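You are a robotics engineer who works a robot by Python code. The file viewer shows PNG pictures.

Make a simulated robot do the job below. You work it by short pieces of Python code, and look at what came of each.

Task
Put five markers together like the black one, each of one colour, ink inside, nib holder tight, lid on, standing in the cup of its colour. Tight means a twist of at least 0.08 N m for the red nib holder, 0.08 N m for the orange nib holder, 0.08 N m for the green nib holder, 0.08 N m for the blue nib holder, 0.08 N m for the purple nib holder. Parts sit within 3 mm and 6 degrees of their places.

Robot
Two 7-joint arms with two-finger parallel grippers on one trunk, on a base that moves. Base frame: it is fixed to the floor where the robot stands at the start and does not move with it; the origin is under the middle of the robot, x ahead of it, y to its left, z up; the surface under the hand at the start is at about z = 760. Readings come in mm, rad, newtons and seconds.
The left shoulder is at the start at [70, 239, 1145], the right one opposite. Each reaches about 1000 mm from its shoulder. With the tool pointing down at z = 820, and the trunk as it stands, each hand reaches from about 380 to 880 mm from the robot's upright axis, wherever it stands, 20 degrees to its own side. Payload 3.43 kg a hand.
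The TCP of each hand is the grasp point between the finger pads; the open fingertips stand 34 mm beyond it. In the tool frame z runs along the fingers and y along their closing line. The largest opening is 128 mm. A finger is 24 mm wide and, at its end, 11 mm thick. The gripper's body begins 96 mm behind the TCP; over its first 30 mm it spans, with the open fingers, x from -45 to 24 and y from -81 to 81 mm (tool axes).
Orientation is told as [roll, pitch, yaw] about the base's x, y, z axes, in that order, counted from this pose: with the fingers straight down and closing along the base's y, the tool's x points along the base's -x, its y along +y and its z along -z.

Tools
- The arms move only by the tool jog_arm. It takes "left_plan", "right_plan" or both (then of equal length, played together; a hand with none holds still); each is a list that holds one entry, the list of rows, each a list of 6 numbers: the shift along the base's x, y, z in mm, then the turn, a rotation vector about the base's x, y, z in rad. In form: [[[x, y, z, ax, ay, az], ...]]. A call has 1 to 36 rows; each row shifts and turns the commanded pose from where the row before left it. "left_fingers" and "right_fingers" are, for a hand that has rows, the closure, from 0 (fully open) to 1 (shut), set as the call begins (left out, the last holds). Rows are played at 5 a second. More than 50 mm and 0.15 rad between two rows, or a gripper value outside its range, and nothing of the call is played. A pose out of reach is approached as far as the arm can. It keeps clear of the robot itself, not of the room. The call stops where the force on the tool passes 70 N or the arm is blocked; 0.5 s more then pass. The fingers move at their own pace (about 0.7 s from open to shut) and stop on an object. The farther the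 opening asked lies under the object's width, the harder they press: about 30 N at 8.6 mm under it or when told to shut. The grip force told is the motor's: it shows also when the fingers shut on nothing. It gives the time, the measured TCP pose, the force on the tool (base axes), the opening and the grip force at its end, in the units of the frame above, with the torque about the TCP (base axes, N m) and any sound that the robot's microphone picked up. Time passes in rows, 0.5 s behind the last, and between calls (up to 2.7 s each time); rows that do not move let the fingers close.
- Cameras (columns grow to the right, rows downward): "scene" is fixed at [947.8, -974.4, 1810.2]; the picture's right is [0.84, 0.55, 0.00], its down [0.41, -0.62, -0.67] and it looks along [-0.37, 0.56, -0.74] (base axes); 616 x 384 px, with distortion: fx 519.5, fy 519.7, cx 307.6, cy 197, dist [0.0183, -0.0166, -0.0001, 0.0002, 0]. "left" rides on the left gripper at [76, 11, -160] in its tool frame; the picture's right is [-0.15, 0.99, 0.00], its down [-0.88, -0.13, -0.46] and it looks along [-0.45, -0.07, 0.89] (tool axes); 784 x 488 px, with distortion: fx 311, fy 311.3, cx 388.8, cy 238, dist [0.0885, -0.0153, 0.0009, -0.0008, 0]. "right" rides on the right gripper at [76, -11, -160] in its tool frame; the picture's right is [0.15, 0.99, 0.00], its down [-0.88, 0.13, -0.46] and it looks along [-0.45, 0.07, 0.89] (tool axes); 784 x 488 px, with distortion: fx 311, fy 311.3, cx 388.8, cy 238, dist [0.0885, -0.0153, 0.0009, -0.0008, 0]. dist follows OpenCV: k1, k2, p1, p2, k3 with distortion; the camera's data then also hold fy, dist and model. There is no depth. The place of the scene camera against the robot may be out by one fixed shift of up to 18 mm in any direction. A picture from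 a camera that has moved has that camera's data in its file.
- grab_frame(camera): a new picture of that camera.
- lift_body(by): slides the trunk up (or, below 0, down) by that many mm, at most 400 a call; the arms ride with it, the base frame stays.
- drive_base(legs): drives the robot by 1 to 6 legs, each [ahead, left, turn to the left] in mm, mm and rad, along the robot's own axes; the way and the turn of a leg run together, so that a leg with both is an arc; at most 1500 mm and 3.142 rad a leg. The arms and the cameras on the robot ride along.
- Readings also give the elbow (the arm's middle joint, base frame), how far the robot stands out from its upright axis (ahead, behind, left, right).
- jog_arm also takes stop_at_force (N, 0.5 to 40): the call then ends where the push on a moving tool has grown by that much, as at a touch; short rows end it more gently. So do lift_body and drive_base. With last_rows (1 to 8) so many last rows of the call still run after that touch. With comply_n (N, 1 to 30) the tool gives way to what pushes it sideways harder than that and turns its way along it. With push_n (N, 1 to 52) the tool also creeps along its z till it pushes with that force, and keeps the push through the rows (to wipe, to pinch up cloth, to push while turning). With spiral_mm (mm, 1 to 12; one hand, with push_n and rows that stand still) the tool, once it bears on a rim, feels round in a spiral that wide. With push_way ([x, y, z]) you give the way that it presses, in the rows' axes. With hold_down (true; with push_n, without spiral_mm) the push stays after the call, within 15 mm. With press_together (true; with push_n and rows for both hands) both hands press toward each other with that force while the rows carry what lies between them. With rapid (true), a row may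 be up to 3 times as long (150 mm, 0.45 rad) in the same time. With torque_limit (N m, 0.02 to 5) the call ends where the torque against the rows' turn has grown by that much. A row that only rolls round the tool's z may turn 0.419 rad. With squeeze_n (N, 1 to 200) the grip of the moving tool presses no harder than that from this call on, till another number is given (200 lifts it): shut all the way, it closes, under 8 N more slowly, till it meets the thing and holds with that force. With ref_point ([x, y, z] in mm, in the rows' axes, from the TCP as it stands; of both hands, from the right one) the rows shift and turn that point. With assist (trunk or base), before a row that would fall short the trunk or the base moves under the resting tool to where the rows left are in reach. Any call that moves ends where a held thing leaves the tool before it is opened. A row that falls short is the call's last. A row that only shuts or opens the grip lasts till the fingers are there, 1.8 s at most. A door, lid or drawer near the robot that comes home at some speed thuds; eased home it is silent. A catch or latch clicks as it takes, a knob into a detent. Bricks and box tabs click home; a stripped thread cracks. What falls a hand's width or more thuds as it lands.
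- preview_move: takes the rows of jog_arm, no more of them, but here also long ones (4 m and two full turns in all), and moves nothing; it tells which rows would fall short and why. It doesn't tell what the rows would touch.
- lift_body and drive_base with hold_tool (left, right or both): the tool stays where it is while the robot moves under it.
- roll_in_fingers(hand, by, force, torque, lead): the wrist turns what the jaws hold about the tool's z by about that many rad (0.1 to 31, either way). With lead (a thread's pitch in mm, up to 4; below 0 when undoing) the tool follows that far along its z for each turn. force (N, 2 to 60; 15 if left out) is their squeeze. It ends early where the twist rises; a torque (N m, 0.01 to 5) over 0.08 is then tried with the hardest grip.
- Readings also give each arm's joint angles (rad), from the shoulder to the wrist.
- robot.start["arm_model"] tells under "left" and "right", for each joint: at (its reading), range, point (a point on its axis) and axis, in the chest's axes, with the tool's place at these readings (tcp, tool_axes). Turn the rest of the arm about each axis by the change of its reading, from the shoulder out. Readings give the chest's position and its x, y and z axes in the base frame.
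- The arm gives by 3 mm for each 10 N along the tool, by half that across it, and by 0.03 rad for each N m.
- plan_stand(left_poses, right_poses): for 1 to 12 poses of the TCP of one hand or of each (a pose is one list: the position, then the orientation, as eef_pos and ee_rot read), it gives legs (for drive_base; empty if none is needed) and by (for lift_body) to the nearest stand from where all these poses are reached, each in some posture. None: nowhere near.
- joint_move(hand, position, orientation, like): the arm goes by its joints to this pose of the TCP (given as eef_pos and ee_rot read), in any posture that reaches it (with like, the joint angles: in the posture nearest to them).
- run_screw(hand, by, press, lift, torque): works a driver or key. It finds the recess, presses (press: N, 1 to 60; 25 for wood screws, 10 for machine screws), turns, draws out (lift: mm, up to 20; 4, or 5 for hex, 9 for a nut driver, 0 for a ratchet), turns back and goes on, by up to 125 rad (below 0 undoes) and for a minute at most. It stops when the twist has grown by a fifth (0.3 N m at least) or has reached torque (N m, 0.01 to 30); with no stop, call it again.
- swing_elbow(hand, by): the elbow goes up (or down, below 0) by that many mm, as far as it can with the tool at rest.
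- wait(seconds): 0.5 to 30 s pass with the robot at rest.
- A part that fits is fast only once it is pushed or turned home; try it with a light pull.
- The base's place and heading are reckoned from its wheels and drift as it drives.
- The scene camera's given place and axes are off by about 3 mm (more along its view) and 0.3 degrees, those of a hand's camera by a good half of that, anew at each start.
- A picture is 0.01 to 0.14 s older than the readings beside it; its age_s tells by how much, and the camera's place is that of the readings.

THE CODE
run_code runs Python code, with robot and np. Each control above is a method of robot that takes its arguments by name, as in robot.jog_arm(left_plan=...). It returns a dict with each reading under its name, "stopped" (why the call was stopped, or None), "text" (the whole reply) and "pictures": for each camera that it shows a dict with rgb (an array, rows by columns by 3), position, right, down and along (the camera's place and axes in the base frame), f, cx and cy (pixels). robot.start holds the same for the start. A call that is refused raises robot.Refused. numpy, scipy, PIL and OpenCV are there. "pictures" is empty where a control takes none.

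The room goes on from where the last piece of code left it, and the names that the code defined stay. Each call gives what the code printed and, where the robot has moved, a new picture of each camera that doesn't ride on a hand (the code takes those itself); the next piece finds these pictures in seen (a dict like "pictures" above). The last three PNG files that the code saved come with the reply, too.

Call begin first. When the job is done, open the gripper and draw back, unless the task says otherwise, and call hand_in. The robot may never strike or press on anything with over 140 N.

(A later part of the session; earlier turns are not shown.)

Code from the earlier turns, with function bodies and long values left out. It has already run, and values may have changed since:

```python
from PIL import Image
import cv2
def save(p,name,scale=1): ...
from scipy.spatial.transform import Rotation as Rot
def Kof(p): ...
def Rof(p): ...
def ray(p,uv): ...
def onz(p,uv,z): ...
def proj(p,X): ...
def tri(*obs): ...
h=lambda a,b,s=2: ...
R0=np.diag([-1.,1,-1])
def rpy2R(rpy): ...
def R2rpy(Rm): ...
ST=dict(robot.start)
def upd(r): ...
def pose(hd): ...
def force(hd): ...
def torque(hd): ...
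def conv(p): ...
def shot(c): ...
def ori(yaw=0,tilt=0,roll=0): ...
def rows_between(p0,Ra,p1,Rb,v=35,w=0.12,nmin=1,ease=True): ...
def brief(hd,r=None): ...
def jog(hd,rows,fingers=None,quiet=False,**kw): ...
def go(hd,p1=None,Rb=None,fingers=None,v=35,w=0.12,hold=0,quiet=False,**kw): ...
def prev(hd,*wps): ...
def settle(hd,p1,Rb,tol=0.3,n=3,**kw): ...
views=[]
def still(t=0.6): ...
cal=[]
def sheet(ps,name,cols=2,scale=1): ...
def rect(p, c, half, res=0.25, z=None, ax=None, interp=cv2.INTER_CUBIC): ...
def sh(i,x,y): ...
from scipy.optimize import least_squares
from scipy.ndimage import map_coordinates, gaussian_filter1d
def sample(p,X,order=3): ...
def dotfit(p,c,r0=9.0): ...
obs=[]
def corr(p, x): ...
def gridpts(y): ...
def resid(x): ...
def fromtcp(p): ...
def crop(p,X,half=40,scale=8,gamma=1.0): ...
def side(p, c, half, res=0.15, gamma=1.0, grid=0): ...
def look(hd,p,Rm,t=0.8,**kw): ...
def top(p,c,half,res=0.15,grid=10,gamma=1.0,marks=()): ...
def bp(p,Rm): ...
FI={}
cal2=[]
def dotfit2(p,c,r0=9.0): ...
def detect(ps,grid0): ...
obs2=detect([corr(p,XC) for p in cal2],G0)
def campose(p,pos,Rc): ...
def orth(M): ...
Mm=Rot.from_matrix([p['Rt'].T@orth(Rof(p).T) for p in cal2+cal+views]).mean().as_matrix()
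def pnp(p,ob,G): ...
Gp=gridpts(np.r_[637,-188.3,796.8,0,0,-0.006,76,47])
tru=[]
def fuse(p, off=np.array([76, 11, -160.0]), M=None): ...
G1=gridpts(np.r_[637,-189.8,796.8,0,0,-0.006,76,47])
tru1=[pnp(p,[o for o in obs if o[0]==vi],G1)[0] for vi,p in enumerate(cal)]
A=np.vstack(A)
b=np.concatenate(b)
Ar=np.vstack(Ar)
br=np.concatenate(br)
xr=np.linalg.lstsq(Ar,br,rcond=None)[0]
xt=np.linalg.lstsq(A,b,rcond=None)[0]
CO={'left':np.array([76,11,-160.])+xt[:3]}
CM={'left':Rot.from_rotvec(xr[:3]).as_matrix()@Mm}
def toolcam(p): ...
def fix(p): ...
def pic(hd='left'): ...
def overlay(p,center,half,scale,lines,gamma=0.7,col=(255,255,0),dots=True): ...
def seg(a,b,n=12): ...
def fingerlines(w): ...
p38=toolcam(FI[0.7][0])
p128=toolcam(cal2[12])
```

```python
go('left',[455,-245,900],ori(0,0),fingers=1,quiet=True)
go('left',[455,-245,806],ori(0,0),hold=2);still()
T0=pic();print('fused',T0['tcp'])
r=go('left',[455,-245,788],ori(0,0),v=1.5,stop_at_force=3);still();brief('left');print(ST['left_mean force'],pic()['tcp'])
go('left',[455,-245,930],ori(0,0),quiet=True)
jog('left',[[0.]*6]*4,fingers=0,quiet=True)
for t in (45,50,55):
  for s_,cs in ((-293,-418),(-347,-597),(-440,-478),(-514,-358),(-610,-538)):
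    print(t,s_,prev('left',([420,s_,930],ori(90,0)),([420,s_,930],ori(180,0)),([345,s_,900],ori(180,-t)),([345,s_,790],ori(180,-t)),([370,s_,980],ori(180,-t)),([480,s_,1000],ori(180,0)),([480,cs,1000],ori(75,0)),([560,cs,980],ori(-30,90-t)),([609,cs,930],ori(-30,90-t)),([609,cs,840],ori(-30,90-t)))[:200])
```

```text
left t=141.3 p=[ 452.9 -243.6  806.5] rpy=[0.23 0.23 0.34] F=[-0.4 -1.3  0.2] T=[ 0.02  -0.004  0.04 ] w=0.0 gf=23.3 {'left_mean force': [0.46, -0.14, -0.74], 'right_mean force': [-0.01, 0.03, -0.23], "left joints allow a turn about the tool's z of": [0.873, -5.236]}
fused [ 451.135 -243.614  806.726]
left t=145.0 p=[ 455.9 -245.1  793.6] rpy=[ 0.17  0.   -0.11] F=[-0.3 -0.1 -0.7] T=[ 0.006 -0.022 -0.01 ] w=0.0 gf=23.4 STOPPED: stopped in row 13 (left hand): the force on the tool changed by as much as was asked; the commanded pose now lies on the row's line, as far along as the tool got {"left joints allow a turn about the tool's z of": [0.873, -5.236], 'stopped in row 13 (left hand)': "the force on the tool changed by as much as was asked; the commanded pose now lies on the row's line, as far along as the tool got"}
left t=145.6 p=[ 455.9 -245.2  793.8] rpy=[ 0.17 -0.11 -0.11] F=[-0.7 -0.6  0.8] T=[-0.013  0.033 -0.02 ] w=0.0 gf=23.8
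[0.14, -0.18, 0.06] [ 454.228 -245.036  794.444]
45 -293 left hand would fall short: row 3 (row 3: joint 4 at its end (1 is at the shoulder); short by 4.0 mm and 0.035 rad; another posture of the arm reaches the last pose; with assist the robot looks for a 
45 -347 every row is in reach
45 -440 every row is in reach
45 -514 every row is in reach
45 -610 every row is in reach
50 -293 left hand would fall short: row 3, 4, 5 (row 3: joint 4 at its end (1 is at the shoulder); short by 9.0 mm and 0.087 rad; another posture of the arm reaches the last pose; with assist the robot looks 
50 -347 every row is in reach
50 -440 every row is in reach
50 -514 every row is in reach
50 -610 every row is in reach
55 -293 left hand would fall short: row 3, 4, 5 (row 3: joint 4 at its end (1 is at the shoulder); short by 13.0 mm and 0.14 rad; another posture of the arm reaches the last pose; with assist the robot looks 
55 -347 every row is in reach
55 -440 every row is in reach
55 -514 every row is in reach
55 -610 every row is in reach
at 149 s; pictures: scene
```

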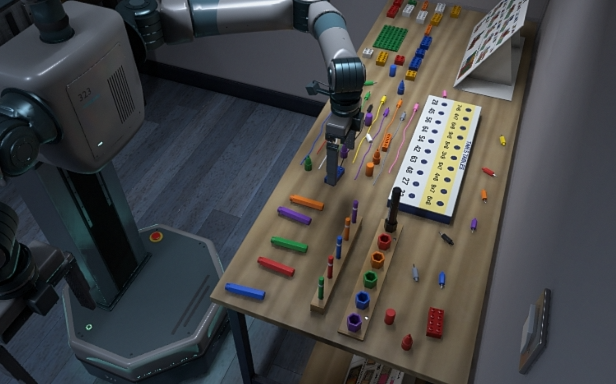

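```python
from scipy.spatial import ConvexHull
def ring(r,z,n=36,ph=0.,c=(0,0)):
    a=np.arange(n)*2*np.pi/n+ph; return np.c_[c[0]+r*np.cos(a),c[1]+r*np.sin(a),np.full(n,float(z))]
def hexring(af,z,ph=0.): return ring(af/np.sqrt(3),z,6,ph)
def normproj(p,X):
    c=(X-p['position'])@Rof(p).T; return c[:,:2]/c[:,2:]
def hull_samples(p,V,step=1.5,loop=False,trim=0.):
    u=normproj(p,V)*p['f']
    idx=list(range(len(V))) if loop else list(ConvexHull(u).vertices)
    I=[];J=[];F=[]
    for a,b in zip(idx,idx[1:]+idx[:1]):
        l=np.linalg.norm(u[a]-u[b]);k=max(1,int(round(l/step)))
        for f in (np.arange(k)+.5)/k:
            if l>5 and min(f,1-f)*l<1.2: continue
            I.append(a);J.append(b);F.append(f)
    return np.array(I),np.array(J),np.array(F)
def imgf(p):
    if 'f32' not in p: p['f32']=p['rgb'].astype(np.float32)
    return p['f32']
def edge_search(p,uv,nr,w):
    ts=np.arange(-w-2,w+2.01,0.2);Q=uv[:,None]+nr[:,None]*ts[None,:,None]
    im=imgf(p);I=np.stack([map_coordinates(im[...,k],[Q[...,1],Q[...,0]],order=1,mode='nearest') for k in range(3)],-1)
    g=np.linalg.norm(gaussian_filter1d(I,2.2,axis=1,order=1,mode='nearest'),axis=-1)*5
    sc=g*np.exp(-0.5*(ts/w)**2*1.2)*(np.abs(ts)<=w)
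    k=sc.argmax(1);ar=np.arange(len(k))
    for _ in range(5):
        k=np.clip(k,1,len(ts)-2);k=k+(g[ar,k+1]>g[ar,k])*1-((g[ar,k-1]>g[ar,k])&(g[ar,k+1]<=g[ar,k]))*1
    k=np.clip(k,5,len(ts)-6)
    win=k[:,None]+np.arange(-5,6);gw=np.clip(g[ar[:,None],win]-0.6*g[ar,k][:,None],0,None)
    t=(gw*ts[win]).sum(1)/np.maximum(gw.sum(1),1e-9)
    ok=(uv[:,0]>3)&(uv[:,0]<im.shape[1]-4)&(uv[:,1]>3)&(uv[:,1]<im.shape[0]-4)
    return t,g[ar,k]*ok
def edgefit(ps,model,x0,sig,wins=(4,2.5,1.5,1.2),gmin=5,verbose=False):
    # model(x,k)-> list of (V, keepfn or None, loop) ; sig: prior sigmas about x0
    if isinstance(ps,dict): ps=[ps]
    x0=np.array(x0,float);x=x0.copy();sig=np.array(sig,float)
    for w in wins:
        data=[]
        for k,p in enumerate(ps):
            for m,(V,keep,loop) in enumerate(model(x,k)):
                I,J,F=hull_samples(p,V,loop=loop);X=V[I]*(1-F[:,None])+V[J]*F[:,None]
                if keep is not None:
                    kk=keep(X,I,J,F);I,J,F,X=I[kk],J[kk],F[kk],X[kk]
                if len(I)==0: continue
                uv=proj(p,X);tg=proj(p,X+(V[J]-V[I])*0.01)-uv;tg/=np.linalg.norm(tg,axis=1)[:,None]+1e-12;nr=np.c_[tg[:,1],-tg[:,0]]
                t,g=edge_search(p,uv,nr,w);ok=g>gmin
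                if ok.sum(): data.append((k,m,I[ok],J[ok],F[ok],uv[ok]+nr[ok]*t[ok,None],nr[ok],np.sqrt(np.clip(g[ok]/25,0.15,1))))
        def res(y,raw=False):
            Ms=[model(y,k) for k in range(len(ps))];out=[]
            for k,m,I,J,F,e,nr,wt in data:
                V=Ms[k][m][0];X=V[I]*(1-F[:,None])+V[J]*F[:,None];out.append(((proj(ps[k],X)-e)*nr).sum(1)*(1 if raw else wt))
            return np.concatenate(out+([] if raw else [0.3*(y-x0)/sig]))
        def rr(z):
            r_=res(x+z*sig);n=len(r_)-len(sig);a=r_[:n];c=max(0.25,w/5)
            return np.r_[np.sign(a)*c*np.sqrt(np.log1p((a/c)**2)),r_[n:]]
        x=x+least_squares(rr,np.zeros(len(x)),diff_step=None,max_nfev=25).x*sig
    r_=res(x,True)
    return x,dict(n=len(r_),mad=round(float(np.median(np.abs(r_))),3),inl=round(float((np.abs(r_)<0.6).mean()),2))
def outline(p,parts,step=2.5):
    out=[]
    for V,keep,loop in parts:
        I,J,F=hull_samples(p,V,step,loop);X=V[I]*(1-F[:,None])+V[J]*F[:,None]
        if keep is not None: X=X[keep(X,I,J,F)]
        if len(X): out.append(X)
    return out
CUPS=['red','orange','green','blue','purple']
def cupmodel(x,ids=range(5),af=28.5,zt=799.5,zb=770):
    Rz=Rot.from_euler('z',x[3]).as_matrix()
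    V=np.vstack([hexring(af,zt),hexring(af,zb)])
    return [((V+[0,-60*(i-2),0])@Rz.T+x[:3],None,False) for i in ids]
vv=[fix(p) for p in views]
def m_(x,k):
    d=x[7+3*(k-1):10+3*(k-1)] if k else np.zeros(3)
    return cupmodel(np.r_[x[:2]+d[:2],d[2],x[2]],range(5) if k!=2 else range(4),x[3],x[4],x[5])
x,info=edgefit(vv,m_,[609,-477.5,0,28.5,799.5,770,0]+[0]*9,[3,3,.03,2,3,3,1]+[.1]*9);print(x,info)
Image.fromarray(np.vstack([overlay(vv[k],[609,-478,785],(160,35),5,outline(vv[k],m_(x,k))) for k in (0,3)])).save('a.png')
```

```text
[ 609.503 -477.318   -0.006   28.608  800.529  770.106   -0.       0.265   -0.67     0.094   -0.316   -0.13    -0.005   -0.277   -0.786    0.037] {'n': 1059, 'mad': 0.252, 'inl': 0.8}
at 149 s; pictures: a.png
```

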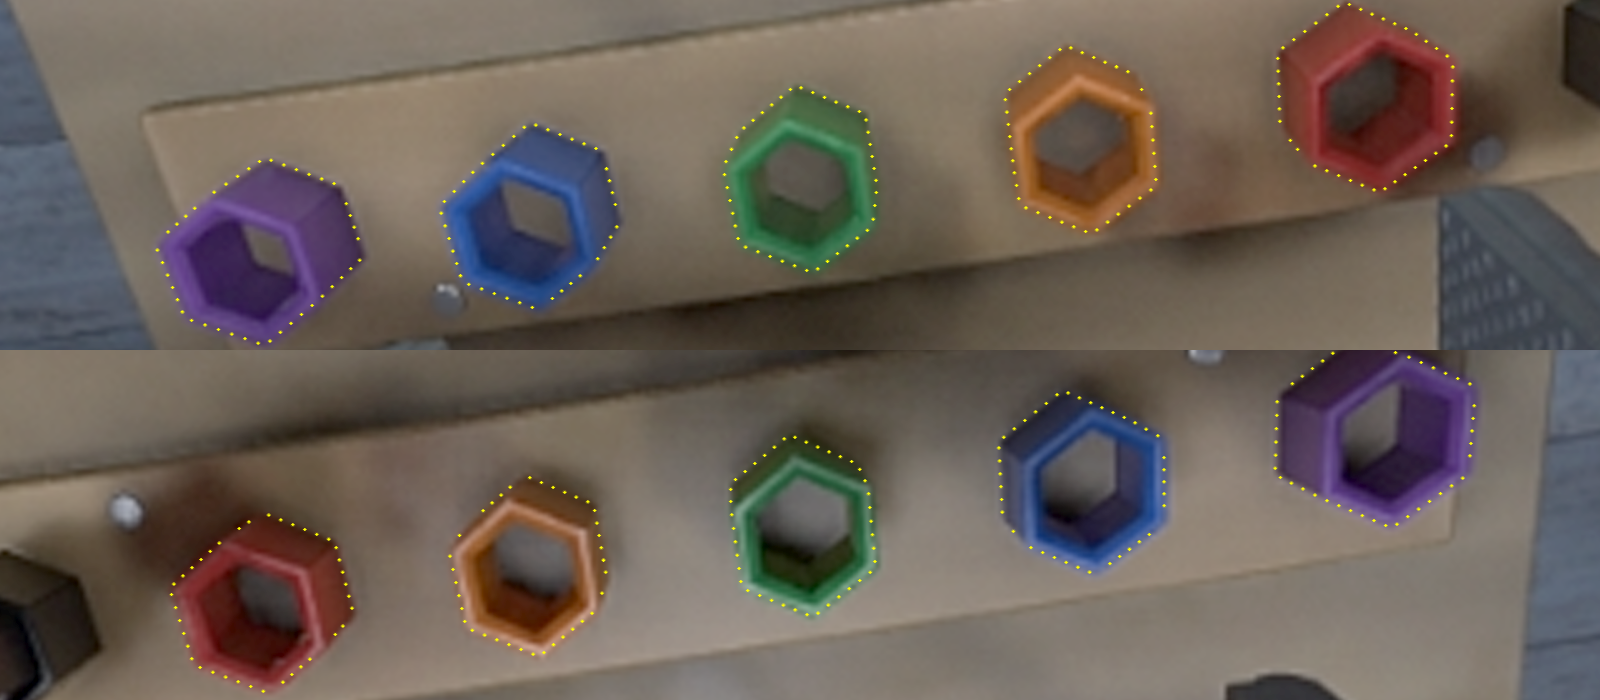

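```python
BAF,BL,BN,BR=19.8,85.,96.,8.0
def barrelparts(o,Rb,af=None,L=None,N=None,r=None,keeph=None,keepn=None):
    af=af or BAF;L=L or BL;N=N or BN;r=r or BR
    Vh=np.vstack([hexring(af-1.6,0),hexring(af,1.5),hexring(af,L)]);Vn=np.vstack([ring(r,L+1,24),ring(r,N,24)])
    Vhw=Vh@Rb.T+o;Vnw=Vn@Rb.T+o
    def kh(X,I,J,F):
        k=~((I>=12)&(J>=12))
        return k if keeph is None else k&keeph((X-o)@Rb)
    def kn(X,I,J,F):
        z=((X-o)@Rb)[:,2];k=z>L+5
        return k if keepn is None else k&keepn((X-o)@Rb)
    return [(Vhw,kh,False),(Vnw,kn,False)]
def lyingpose(x,z=None):
    # x: n,s of hex middle, heading (rad) from neck to bottom
    a=-np.array([np.cos(x[2]),np.sin(x[2]),0]);xl=np.cross([0,0,1.],a);Rb=np.c_[xl,np.cross(a,xl),a]
    return np.array([x[0],x[1],760+BAF/2 if z is None else z])-a*BL/2,Rb
def lookL(p,Rm,t=0.8,**kw):
    tx=prev('left',(p,Rm))
    if 'every row' not in tx: print('UNREACHABLE',p,tx); return None
    r=go('left',p,Rm,hold=1,quiet=True,**kw);still(t);return pic()
C1=lookL([400,-318,875],ori(0,0));C2=lookL([405,-475,875],ori(0,0));C3=lookL([400,-600,875],ori(0,0))
BAR={'orange':[380,-293.5,0.],'purple':[366,-349,-0.11],'green':[392,-440.5,0.04],'red':[388,-515,-0.06],'blue':[362,-608,0.0]}
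src={'orange':C1,'purple':C1,'green':C2,'red':C2,'blue':C3}
Image.fromarray(top(C3,[365,-608,770],(40,70),0.2)).save('b.png')
ims=[]
for c in BAR:
    p=src[c]
    f=lambda x,k:barrelparts(*lyingpose(x),x[3],x[4],x[5],x[6])
    x,info=edgefit(p,f,BAR[c]+[19.8,85,96,8],[5,5,.1,.5,2,2,.5],wins=(7,4,2.5,1.5,1.2));print(c,x,info);BAR[c]=list(x[:3])
    ims.append(overlay(p,[x[0]-5,x[1],770],(32,72),5,outline(p,f(x,0))))
Image.fromarray(np.hstack(ims)).save('a.png')
```

```text
orange [ 383.49  -294.014   -0.      15.59    84.975   96.226    7.259] {'n': 161, 'mad': 0.113, 'inl': 0.87}
purple [ 369.181 -350.987   -0.107   13.863   85.001   95.767    4.927] {'n': 160, 'mad': 0.11, 'inl': 0.93}
green [ 393.861 -442.164    0.05    15.832   84.979   96.016    5.685] {'n': 157, 'mad': 0.119, 'inl': 0.94}
red [ 388.598 -513.833   -0.056   19.969   85.002   94.908    8.058] {'n': 164, 'mad': 0.122, 'inl': 0.99}
blue [ 349.796 -605.776    0.1     14.451   84.997   95.405    9.066] {'n': 183, 'mad': 0.109, 'inl': 0.88}
at 157 s; pictures: scene, b.png, a.png
```

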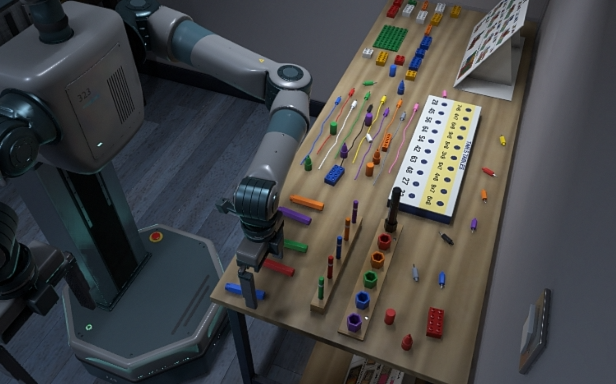

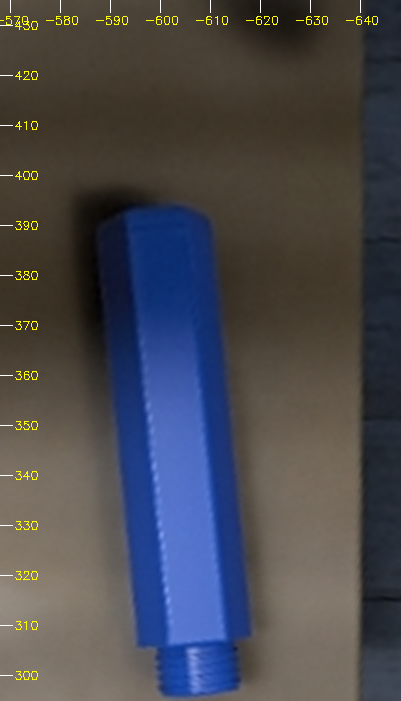

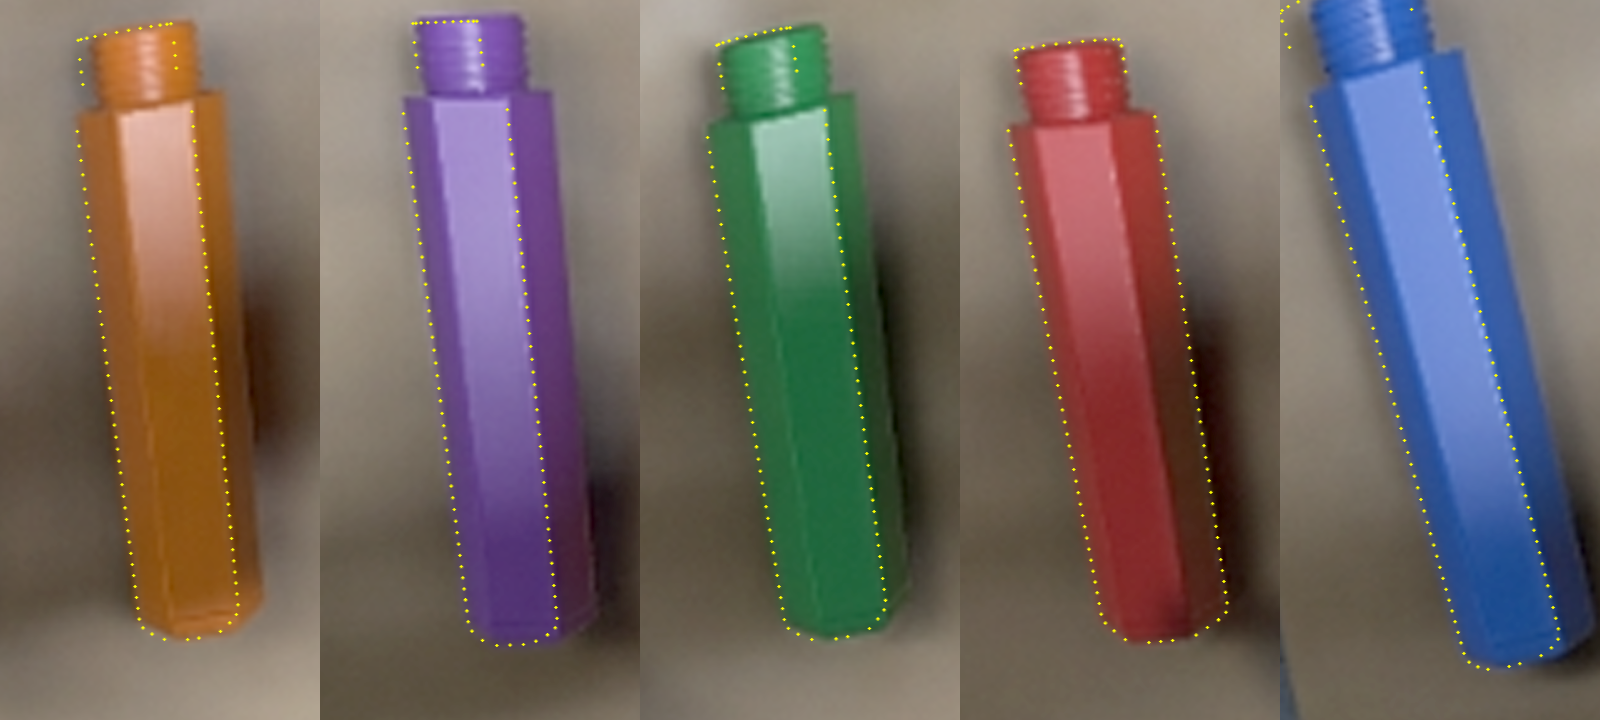

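```python
HUE={'red':(358,16,0.45),'orange':(26,14,0.62),'green':(130,45,0.3),'blue':(221,16,0.5),'purple':(274,24,0.3)}
def cmask(p,c):
    key='m_'+c
    if key not in p:
        hsv=cv2.cvtColor(imgf(p)/255.,cv2.COLOR_RGB2HSV);h0,dh,s0=HUE[c]
        d=np.abs((hsv[...,0]-h0+180)%360-180)
        m=np.clip((dh-d)/4+.5,0,1)*np.clip((hsv[...,1]-s0)/0.1+.5,0,1)*(hsv[...,2]>0.06)
        p[key]=m.astype(np.float32)
    return p[key]
def mask_search(p,uv,nr,w,c):
    ts=np.arange(-w-4,w+4.01,0.25);Q=uv[:,None]+nr[:,None]*ts[None,:,None]
    I=map_coordinates(cmask(p,c),[Q[...,1],Q[...,0]],order=1,mode='nearest')
    g=-gaussian_filter1d(I,5,axis=1,order=1,mode='nearest')*4
    k=(g*(np.abs(ts)<=w)*np.exp(-0.3*(ts/w)**2)).argmax(1)
    im=imgf(p);ok=(uv[:,0]>3)&(uv[:,0]<im.shape[1]-4)&(uv[:,1]>3)&(uv[:,1]<im.shape[0]-4)
    return ts[k],g[np.arange(len(k)),k]*80*ok
def edgefit(ps,model,x0,sig,wins=(1.6,1.2),cols=None,cwins=(9,5,3),gmin=5):
    if isinstance(ps,dict): ps=[ps]
    x0=np.array(x0,float);x=x0.copy();sig=np.array(sig,float)
    stages=([(w,True) for w in cwins] if cols else [])+[(w,False) for w in wins]
    for w,usec in stages:
        data=[]
        for k,p in enumerate(ps):
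            for m,(V,keep,loop) in enumerate(model(x,k)):
                if usec and loop: continue
                I,J,F=hull_samples(p,V,loop=loop);X=V[I]*(1-F[:,None])+V[J]*F[:,None]
                if keep is not None:
                    kk=keep(X,I,J,F);I,J,F,X=I[kk],J[kk],F[kk],X[kk]
                if len(I)==0: continue
                uv=proj(p,X);tg=proj(p,X+(V[J]-V[I])*0.01)-uv;tg/=np.linalg.norm(tg,axis=1)[:,None]+1e-12;nr=np.c_[tg[:,1],-tg[:,0]]
                t,g=mask_search(p,uv,nr,w,cols if isinstance(cols,str) else cols[m]) if usec else edge_search(p,uv,nr,w)
                ok=g>gmin
                if ok.sum(): data.append((k,m,I[ok],J[ok],F[ok],uv[ok]+nr[ok]*t[ok,None],nr[ok],np.sqrt(np.clip(g[ok]/25,0.15,1))))
        if not data: return x,dict(n=0,mad=9,inl=0)
        def res(y,raw=False):
            Ms=[model(y,k) for k in range(len(ps))];out=[]
            for k,m,I,J,F,e,nr,wt in data:
                V=Ms[k][m][0];X=V[I]*(1-F[:,None])+V[J]*F[:,None];out.append(((proj(ps[k],X)-e)*nr).sum(1)*(1 if raw else wt))
            return np.concatenate(out+([] if raw else [1.0*(y-x0)/sig]))
        def rr(z):
            r_=res(x+z*sig);n=len(r_)-len(sig);a=r_[:n];c=max(0.3,w/4)
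            return np.r_[np.sign(a)*c*np.sqrt(np.log1p((a/c)**2)),r_[n:]]
        x=x+least_squares(rr,np.zeros(len(x)),max_nfev=25).x*sig
    r_=res(x,True)
    return x,dict(n=len(r_),mad=round(float(np.median(np.abs(r_))),3),inl=round(float((np.abs(r_)<0.6).mean()),2))
BAF,BL,BN,BR=20.,85.,95.,8.0
ims=[]
for c in BAR:
    p=src[c]
    f=lambda x,k:barrelparts(*lyingpose(x),x[3],x[4],x[5],x[6])
    x,info=edgefit(p,f,BAR[c]+[20,85,95,8],[5,5,.1,.3,.1,2,.3],cols=c);print(c,x,info);BAR[c]=list(x[:3])
    ims.append(overlay(p,[x[0]-5,x[1],770],(32,72),5,outline(p,f(x,0))))
Image.fromarray(np.hstack(ims)).save('a.png')
```

```text
orange [ 382.471 -291.519   -0.003   19.889   85.      95.182    7.985] {'n': 166, 'mad': 0.12, 'inl': 0.96}
purple [ 368.464 -347.281   -0.106   20.014   85.      95.3      8.024] {'n': 169, 'mad': 0.103, 'inl': 0.98}
green [ 392.883 -439.79     0.05    19.991   85.      94.951    8.016] {'n': 165, 'mad': 0.113, 'inl': 0.96}
red [ 388.553 -513.811   -0.056   19.973   85.      94.858    8.018] {'n': 164, 'mad': 0.124, 'inl': 0.99}
blue [ 348.875 -602.695    0.101   19.882   85.      94.799    7.946] {'n': 184, 'mad': 0.115, 'inl': 0.99}
at 157 s; pictures: a.png
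```

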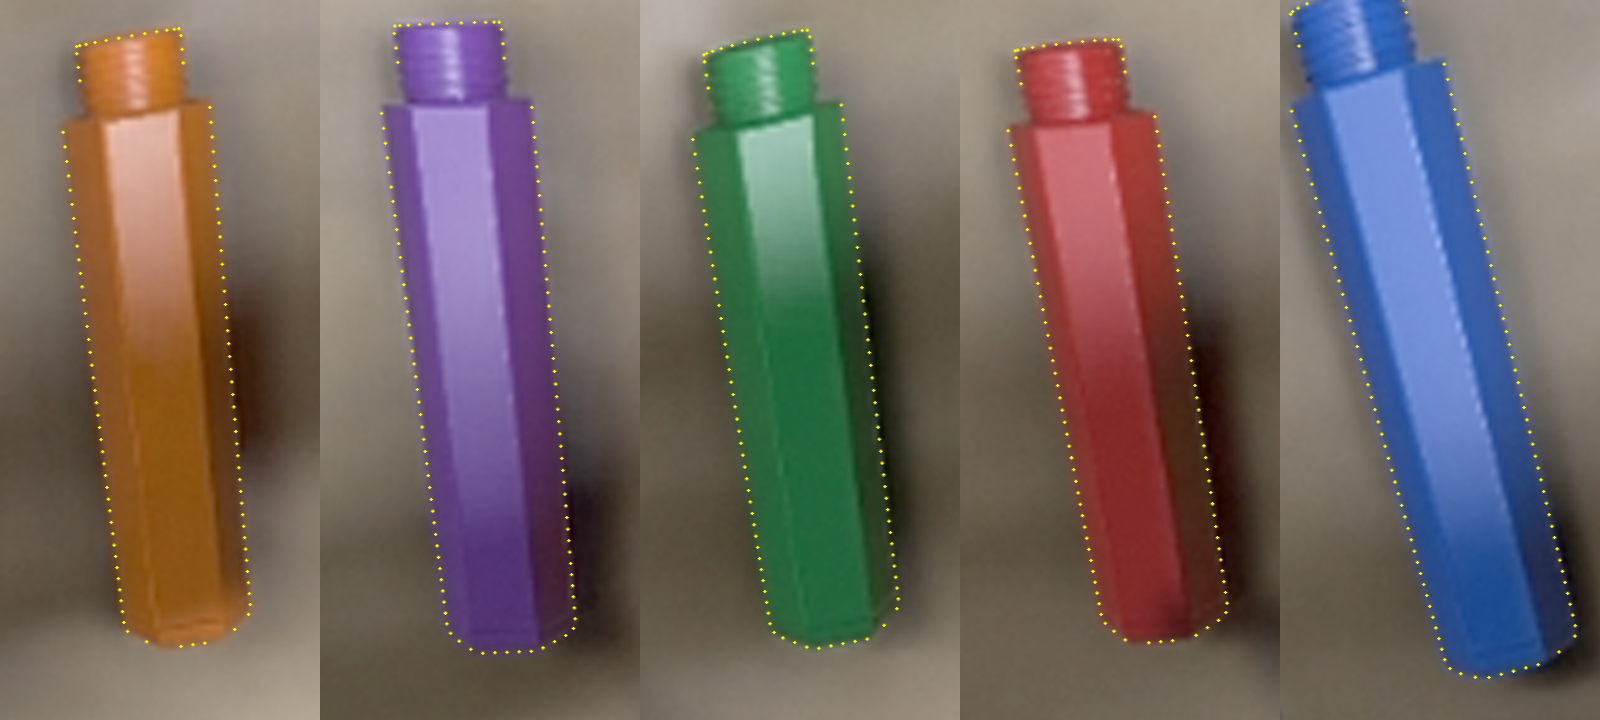

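```python
CMD={}
def sync(hd):
    if hd=='left':
        q=pic();CMD[hd]=(q['tcp'].copy(),q['Rt'].copy())
    else: CMD[hd]=pose(hd)
def go(hd,p1=None,Rb=None,fingers=None,v=35,w=0.12,hold=0,quiet=False,**kw):
    p0,Ra=CMD[hd]
    p1=p0 if p1 is None else np.array(p1,float)
    if Rb is None:Rb=Ra
    rows=rows_between(p0,Ra,p1,Rb,v,w)+[[0.]*6]*hold
    r=jog(hd,rows,fingers,quiet,**kw)
    if r.get('stopped') or 'push_n' in kw or 'comply_n' in kw: sync(hd)
    else: CMD[hd]=(p1.copy(),Rb.copy())
    return r
def path(hd,wps,fingers=None,v=35,w=0.12,hold=1,**kw):
    tx=prev(hd,*wps)
    if 'every row' not in tx: raise RuntimeError(tx)
    p0,Ra=CMD[hd];rows=[]
    for p1,Rb in wps:
        p1=np.array(p1,float);rows+=rows_between(p0,Ra,p1,Rb,v,w);p0,Ra=p1,Rb
    r=jog(hd,rows+[[0.]*6]*hold,fingers,True,**kw)
    if r.get('stopped'): sync(hd);raise RuntimeError(r['stopped'])
    CMD[hd]=(p0.copy(),Ra.copy());return r
def grip(hd,width=None,sq=None,n=5):
    kw={} if sq is None else dict(squeeze_n=sq)
    return jog(hd,[[0.]*6]*n,fingers=1.0 if width is None else 1-width/128.,quiet=True,**kw)
def err(q):
    p0,Ra=CMD['left'];print('  fused-cmd',(q['tcp']-p0).round(2),np.degrees(Rot.from_matrix(q['Rt']@Ra.T).as_rotvec()).round(2))
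sync('left');sync('right')
TIL=55
def barrel_grasp(x):
    hd=np.array([np.cos(x[2]),np.sin(x[2]),0])
    p=np.array([x[0],x[1],791.0])-hd*(83-BL/2)
    return p,ori(180+np.degrees(x[2]),-TIL)
pg,Rg=barrel_grasp(BAR['red'])
for wp in [([420,-514,930],ori(0,0)),([420,-514,930],ori(90,0)),([420,-514,930],ori(180,0)),(pg+[0,0,90],Rg),(pg+[0,0,25],Rg)]:
    path('left',[wp],fingers=1-50/128);still();q=pic();err(q)
x,info=edgefit(q,lambda x,k:barrelparts(*lyingpose(x)),BAR['red'],[5,5,.1],cols='red');print(BAR['red'],x,info)
save(q,'b.png',2)
Image.fromarray(overlay(q,[x[0],x[1],770],(70,90),5,outline(q,barrelparts(*lyingpose(x))))).save('a.png')
```

```text
fused-cmd [-1.18  0.04  0.87] [ 0.21 -0.06 -0.03]
  fused-cmd [0.21 0.25 1.16] [ 0.32 -0.03  0.  ]
  fused-cmd [1.1 0.1 0.4] [ 0.01  0.3  -0.08]
  fused-cmd [-1.4  -0.33  2.13] [0.24 0.03 0.11]
  fused-cmd [-1.25  0.15  2.59] [0.19 0.01 0.11]
[np.float64(388.55324795787396), np.float64(-513.8114386341771), np.float64(-0.055894672423104134)] [ 388.788 -513.644   -0.058] {'n': 162, 'mad': 0.163, 'inl': 0.98}
at 173 s; pictures: scene, b.png, a.png
```

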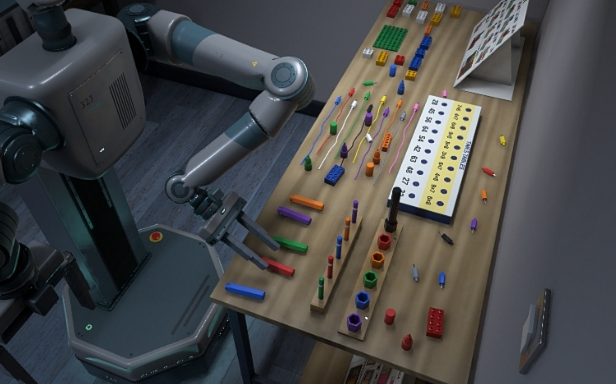

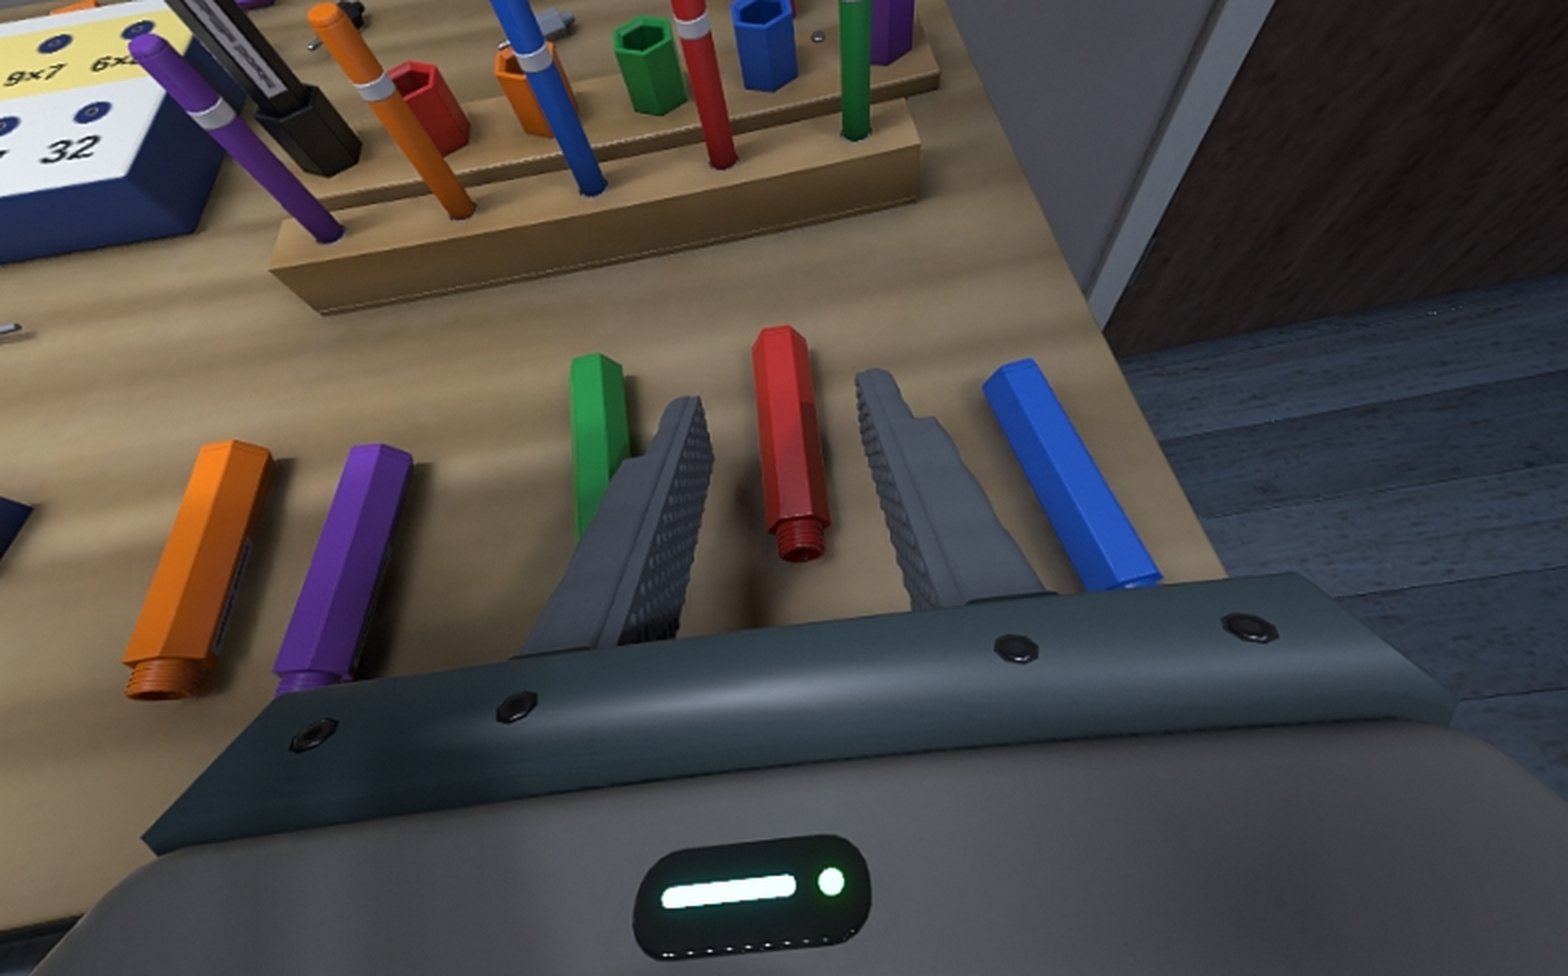

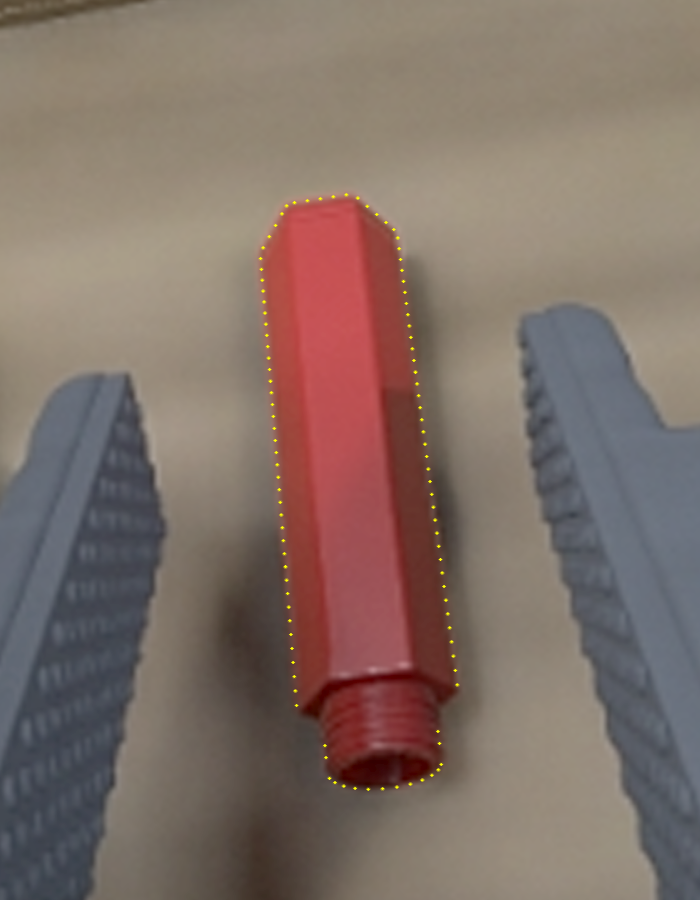

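```python
def rebase(q):
    # take the pose seen with this picture as the present commanded pose
    CMD['left']=(q['tcp'].copy(),q['Rt'].copy())
BAR['red']=list(x)
pg,Rg=barrel_grasp(BAR['red'])
rebase(q)
go('left',pg+[0,0,12],Rg,fingers=1-36/128,v=10,hold=1)
r=go('left',pg,Rg,v=3,stop_at_force=5);still();q=pic();err(q)
grip('left',sq=20,n=8);brief('left')
q1=pic()
go('left',pg+[0,0,40],Rg,v=8,hold=3);q2=pic()
Image.fromarray(np.hstack([crop(a,(389,230),(70,90),4,0.7) for a in (q,q1,q2)])).save('a.png')
```

```text
left t=173.7 p=[ 350.3 -511.4  801.7] rpy=[  0.17  55.23 177.  ] F=[-0.1  0.1  0.6] T=[0.004 0.02  0.   ] w=35.7 gf=0.1 {"left joints allow a turn about the tool's z of": [5.76, -0.873]}
left t=175.1 p=[ 350.5 -512.2  790.3] rpy=[  0.29  55.23 177.11] F=[-0.5 -0.2 -0.4] T=[0. 0. 0.] w=35.7 gf=0.1 {"left joints allow a turn about the tool's z of": [5.76, -0.873]}
  fused-cmd [ 1.29 -1.5  -0.83] [-0.14 -0.18  0.2 ]
left t=178.3 p=[ 348.5 -511.8  789.9] rpy=[  0.06  55.   176.77] F=[ 1.1 -0.4  0. ] T=[-0.004 -0.02   0.03 ] w=22.1 gf=17.6
left t=180.2 p=[ 349.8 -512.1  830.2] rpy=[  0.06  55.   176.77] F=[0.6 0.2 0.2] T=[-0.018  0.014  0.03 ] w=22.1 gf=17.4 {'left_mean force': [0.05, 0.13, 0.07], 'right_mean force': [0.06, 0.02, -0.07], "left joints allow a turn about the tool's z of": [5.76, -1.047]}
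at 180 s; pictures: scene, a.png
```

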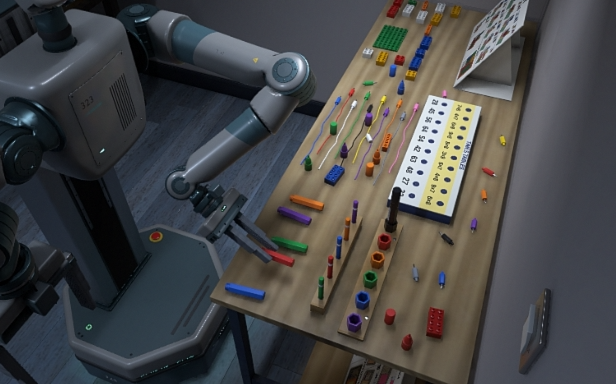

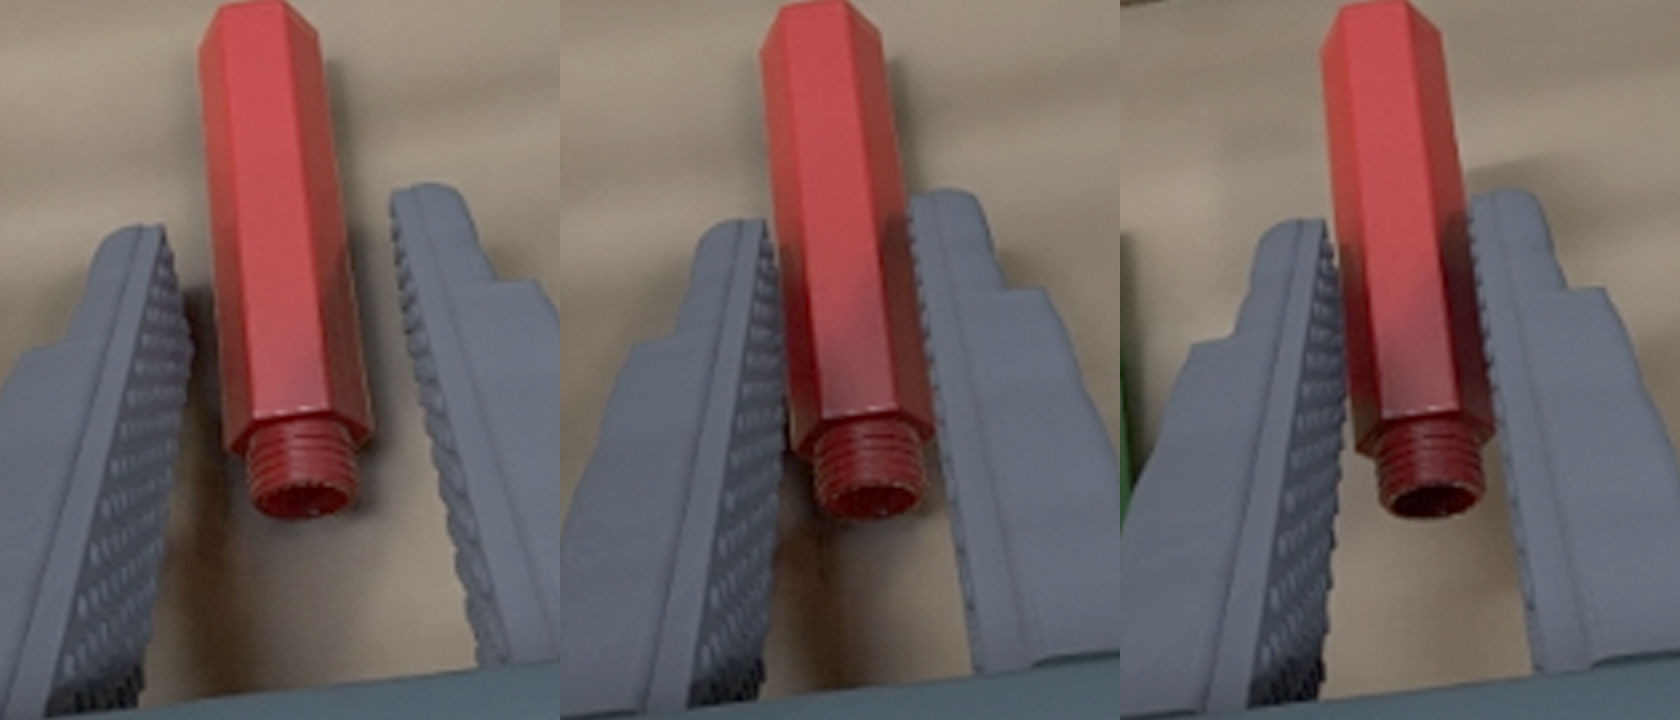

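```python
def inhand_fit(q,o0,Rb0,c,sig=(1,1,1,.01,.01,.01),cw=(4,3)):
    pt=toolcam(q)
    def pose_(x):
        Rb=Rb0@Rot.from_rotvec(x[3:6]).as_matrix()
        piv=np.array([0,0,65.]);return o0+Rb0@(piv+x[:3])-Rb@piv,Rb
    f=lambda x,k:barrelparts(*pose_(x),keeph=lambda L:(L[:,2]<45))
    x,info=edgefit(pt,f,np.zeros(6),sig,cols=c,cwins=cw)
    return pose_(x),x,info,overlay(pt,(389,215),(50,90),4,outline(pt,f(x,0)))
def gripped_pose(q1,c):
    x,info=edgefit(q1,lambda x,k:barrelparts(*lyingpose(x),keeph=lambda L:(L[:,2]<45)),BAR[c],[3,3,.05],cols=c,cwins=(5,3))
    o,Rb=lyingpose(x);return q1['Rt'].T@(o-q1['tcp']),q1['Rt'].T@Rb,info
o0,Rb0,info=gripped_pose(q1,'red');print(o0,Rb0,info)
ims=[]
for a in (q1,q2):
    (o,Rb),x,info,im=inhand_fit(a,o0,Rb0,'red');print(x[:3],np.degrees(x[3:]),info);ims.append(im)
CUP=np.array([609.5,-477.3,0,-0.006])
def cupxy(c,X=None):
    X=CUP if X is None else X
    return X[:3]+Rot.from_euler('z',X[3]).apply([0,-60*(CUPS.index(c)-2),0])
def tool_for_barrel(o,Rb,bottom,yaw):
    # tool pose that puts the barrel upright with its bottom at 'bottom'; yaw = wanted tool yaw (deg)
    Rn=ori(yaw,90-TIL);Bw=Rn@Rb
    cand=[Rot.from_euler('z',CUP[3]+k*np.pi/3).as_matrix() for k in range(6)]
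    Bt=min(cand,key=lambda M:np.linalg.norm(M-Bw))
    Rt=Bt@Rb.T;return np.array(bottom,float)-Rt@o,Rt
pt_,Rt_=tool_for_barrel(o,Rb,cupxy('red')+[0,0,830],30);print(pt_,np.degrees(Rot.from_matrix(Rt_@R0).as_euler('xyz')))
wps=[([370,-500,960],Rg),([450,-480,1010],ori(180,0)),([470,-460,1010],ori(105,10)),([540,-420,1010],Rt_),(pt_+[0,0,90],Rt_),(pt_,Rt_)]
print(prev('left',*wps))
Image.fromarray(np.hstack(ims)).save('a.png')
```

```text
[30.187 -0.283 77.982] [[ 0.002  0.819 -0.574]
 [ 1.     0.     0.004]
 [ 0.003 -0.574 -0.819]] {'n': 117, 'mad': 0.195, 'inl': 0.87}
[-0.055 -0.428 -0.339] [-0.228 -0.005  0.033] {'n': 116, 'mad': 0.128, 'inl': 0.91}
[ 0.016 -0.47  -0.542] [-0.333  0.107  0.019] {'n': 116, 'mad': 0.092, 'inl': 0.97}
[ 592.544 -367.477  911.85 ] [  0.416 -34.682  29.411]
every row is in reach
at 180 s; pictures: scene, a.png
```

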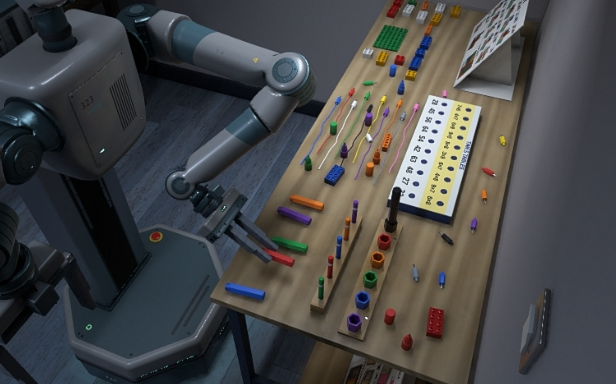

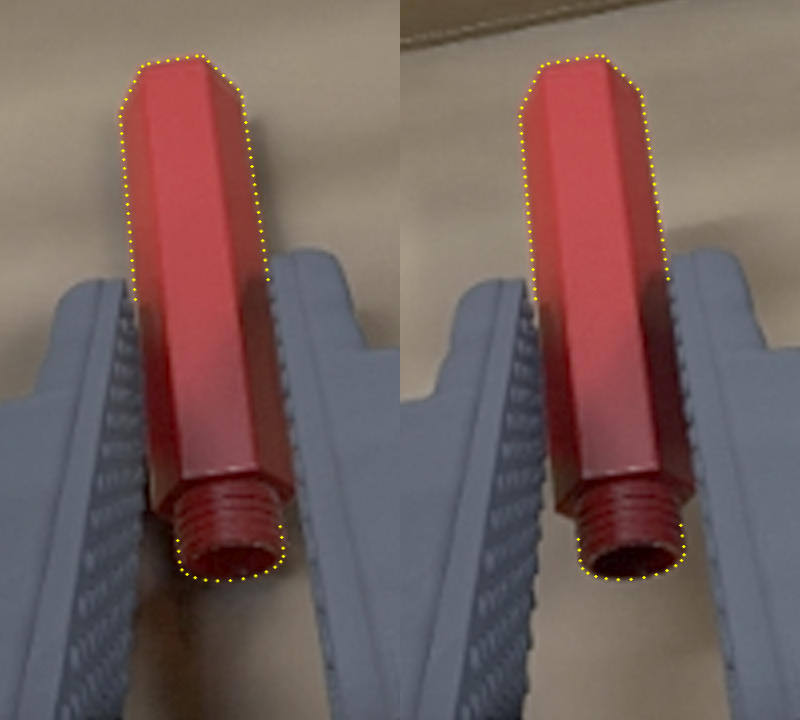

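```python
path('left',wps[:-1]);go('left',pt_,Rt_,v=20,hold=1,stop_at_force=6);still();q=pic();err(q)
(o2,Rb2),x,info,im=inhand_fit(q,o,Rb,'red');print(x[:3],np.degrees(x[3:]),info)
save(q,'b.png',2)
def cupfit(q,ids,X0=None):
    X0=CUP if X0 is None else X0
    f=lambda x,k:cupmodel(x,ids,28.5,800,770)
    return edgefit(q,f,X0,[4,4,1,.005],cols=[CUPS[i] for i in ids],cwins=(6,3))
X,info=cupfit(q,[0,1,2]);print(X,info)
Image.fromarray(overlay(q,cupxy('orange')+[0,0,800],(150,90),5,outline(q,cupmodel(X,range(5),28.5,800,770)))).save('a.png')
```

```text
left t=194.2 p=[ 594.8 -366.1  911.8] rpy=[  0.74 -34.95  29.51] F=[ 0.2  0.5 -0.3] T=[-0.002 -0.01   0.02 ] w=22.1 gf=17.4 {"left joints allow a turn about the tool's z of": [1.745, -4.887]}
  fused-cmd [1.72 2.05 0.22] [ 0.31 -0.02  0.4 ]
[ 0.055 -0.158 -0.471] [-0.169 -0.126  0.002] {'n': 115, 'mad': 0.124, 'inl': 0.97}
[ 609.529 -476.106    1.244   -0.004] {'n': 319, 'mad': 0.231, 'inl': 0.95}
at 195 s; pictures: scene, b.png, a.png
```

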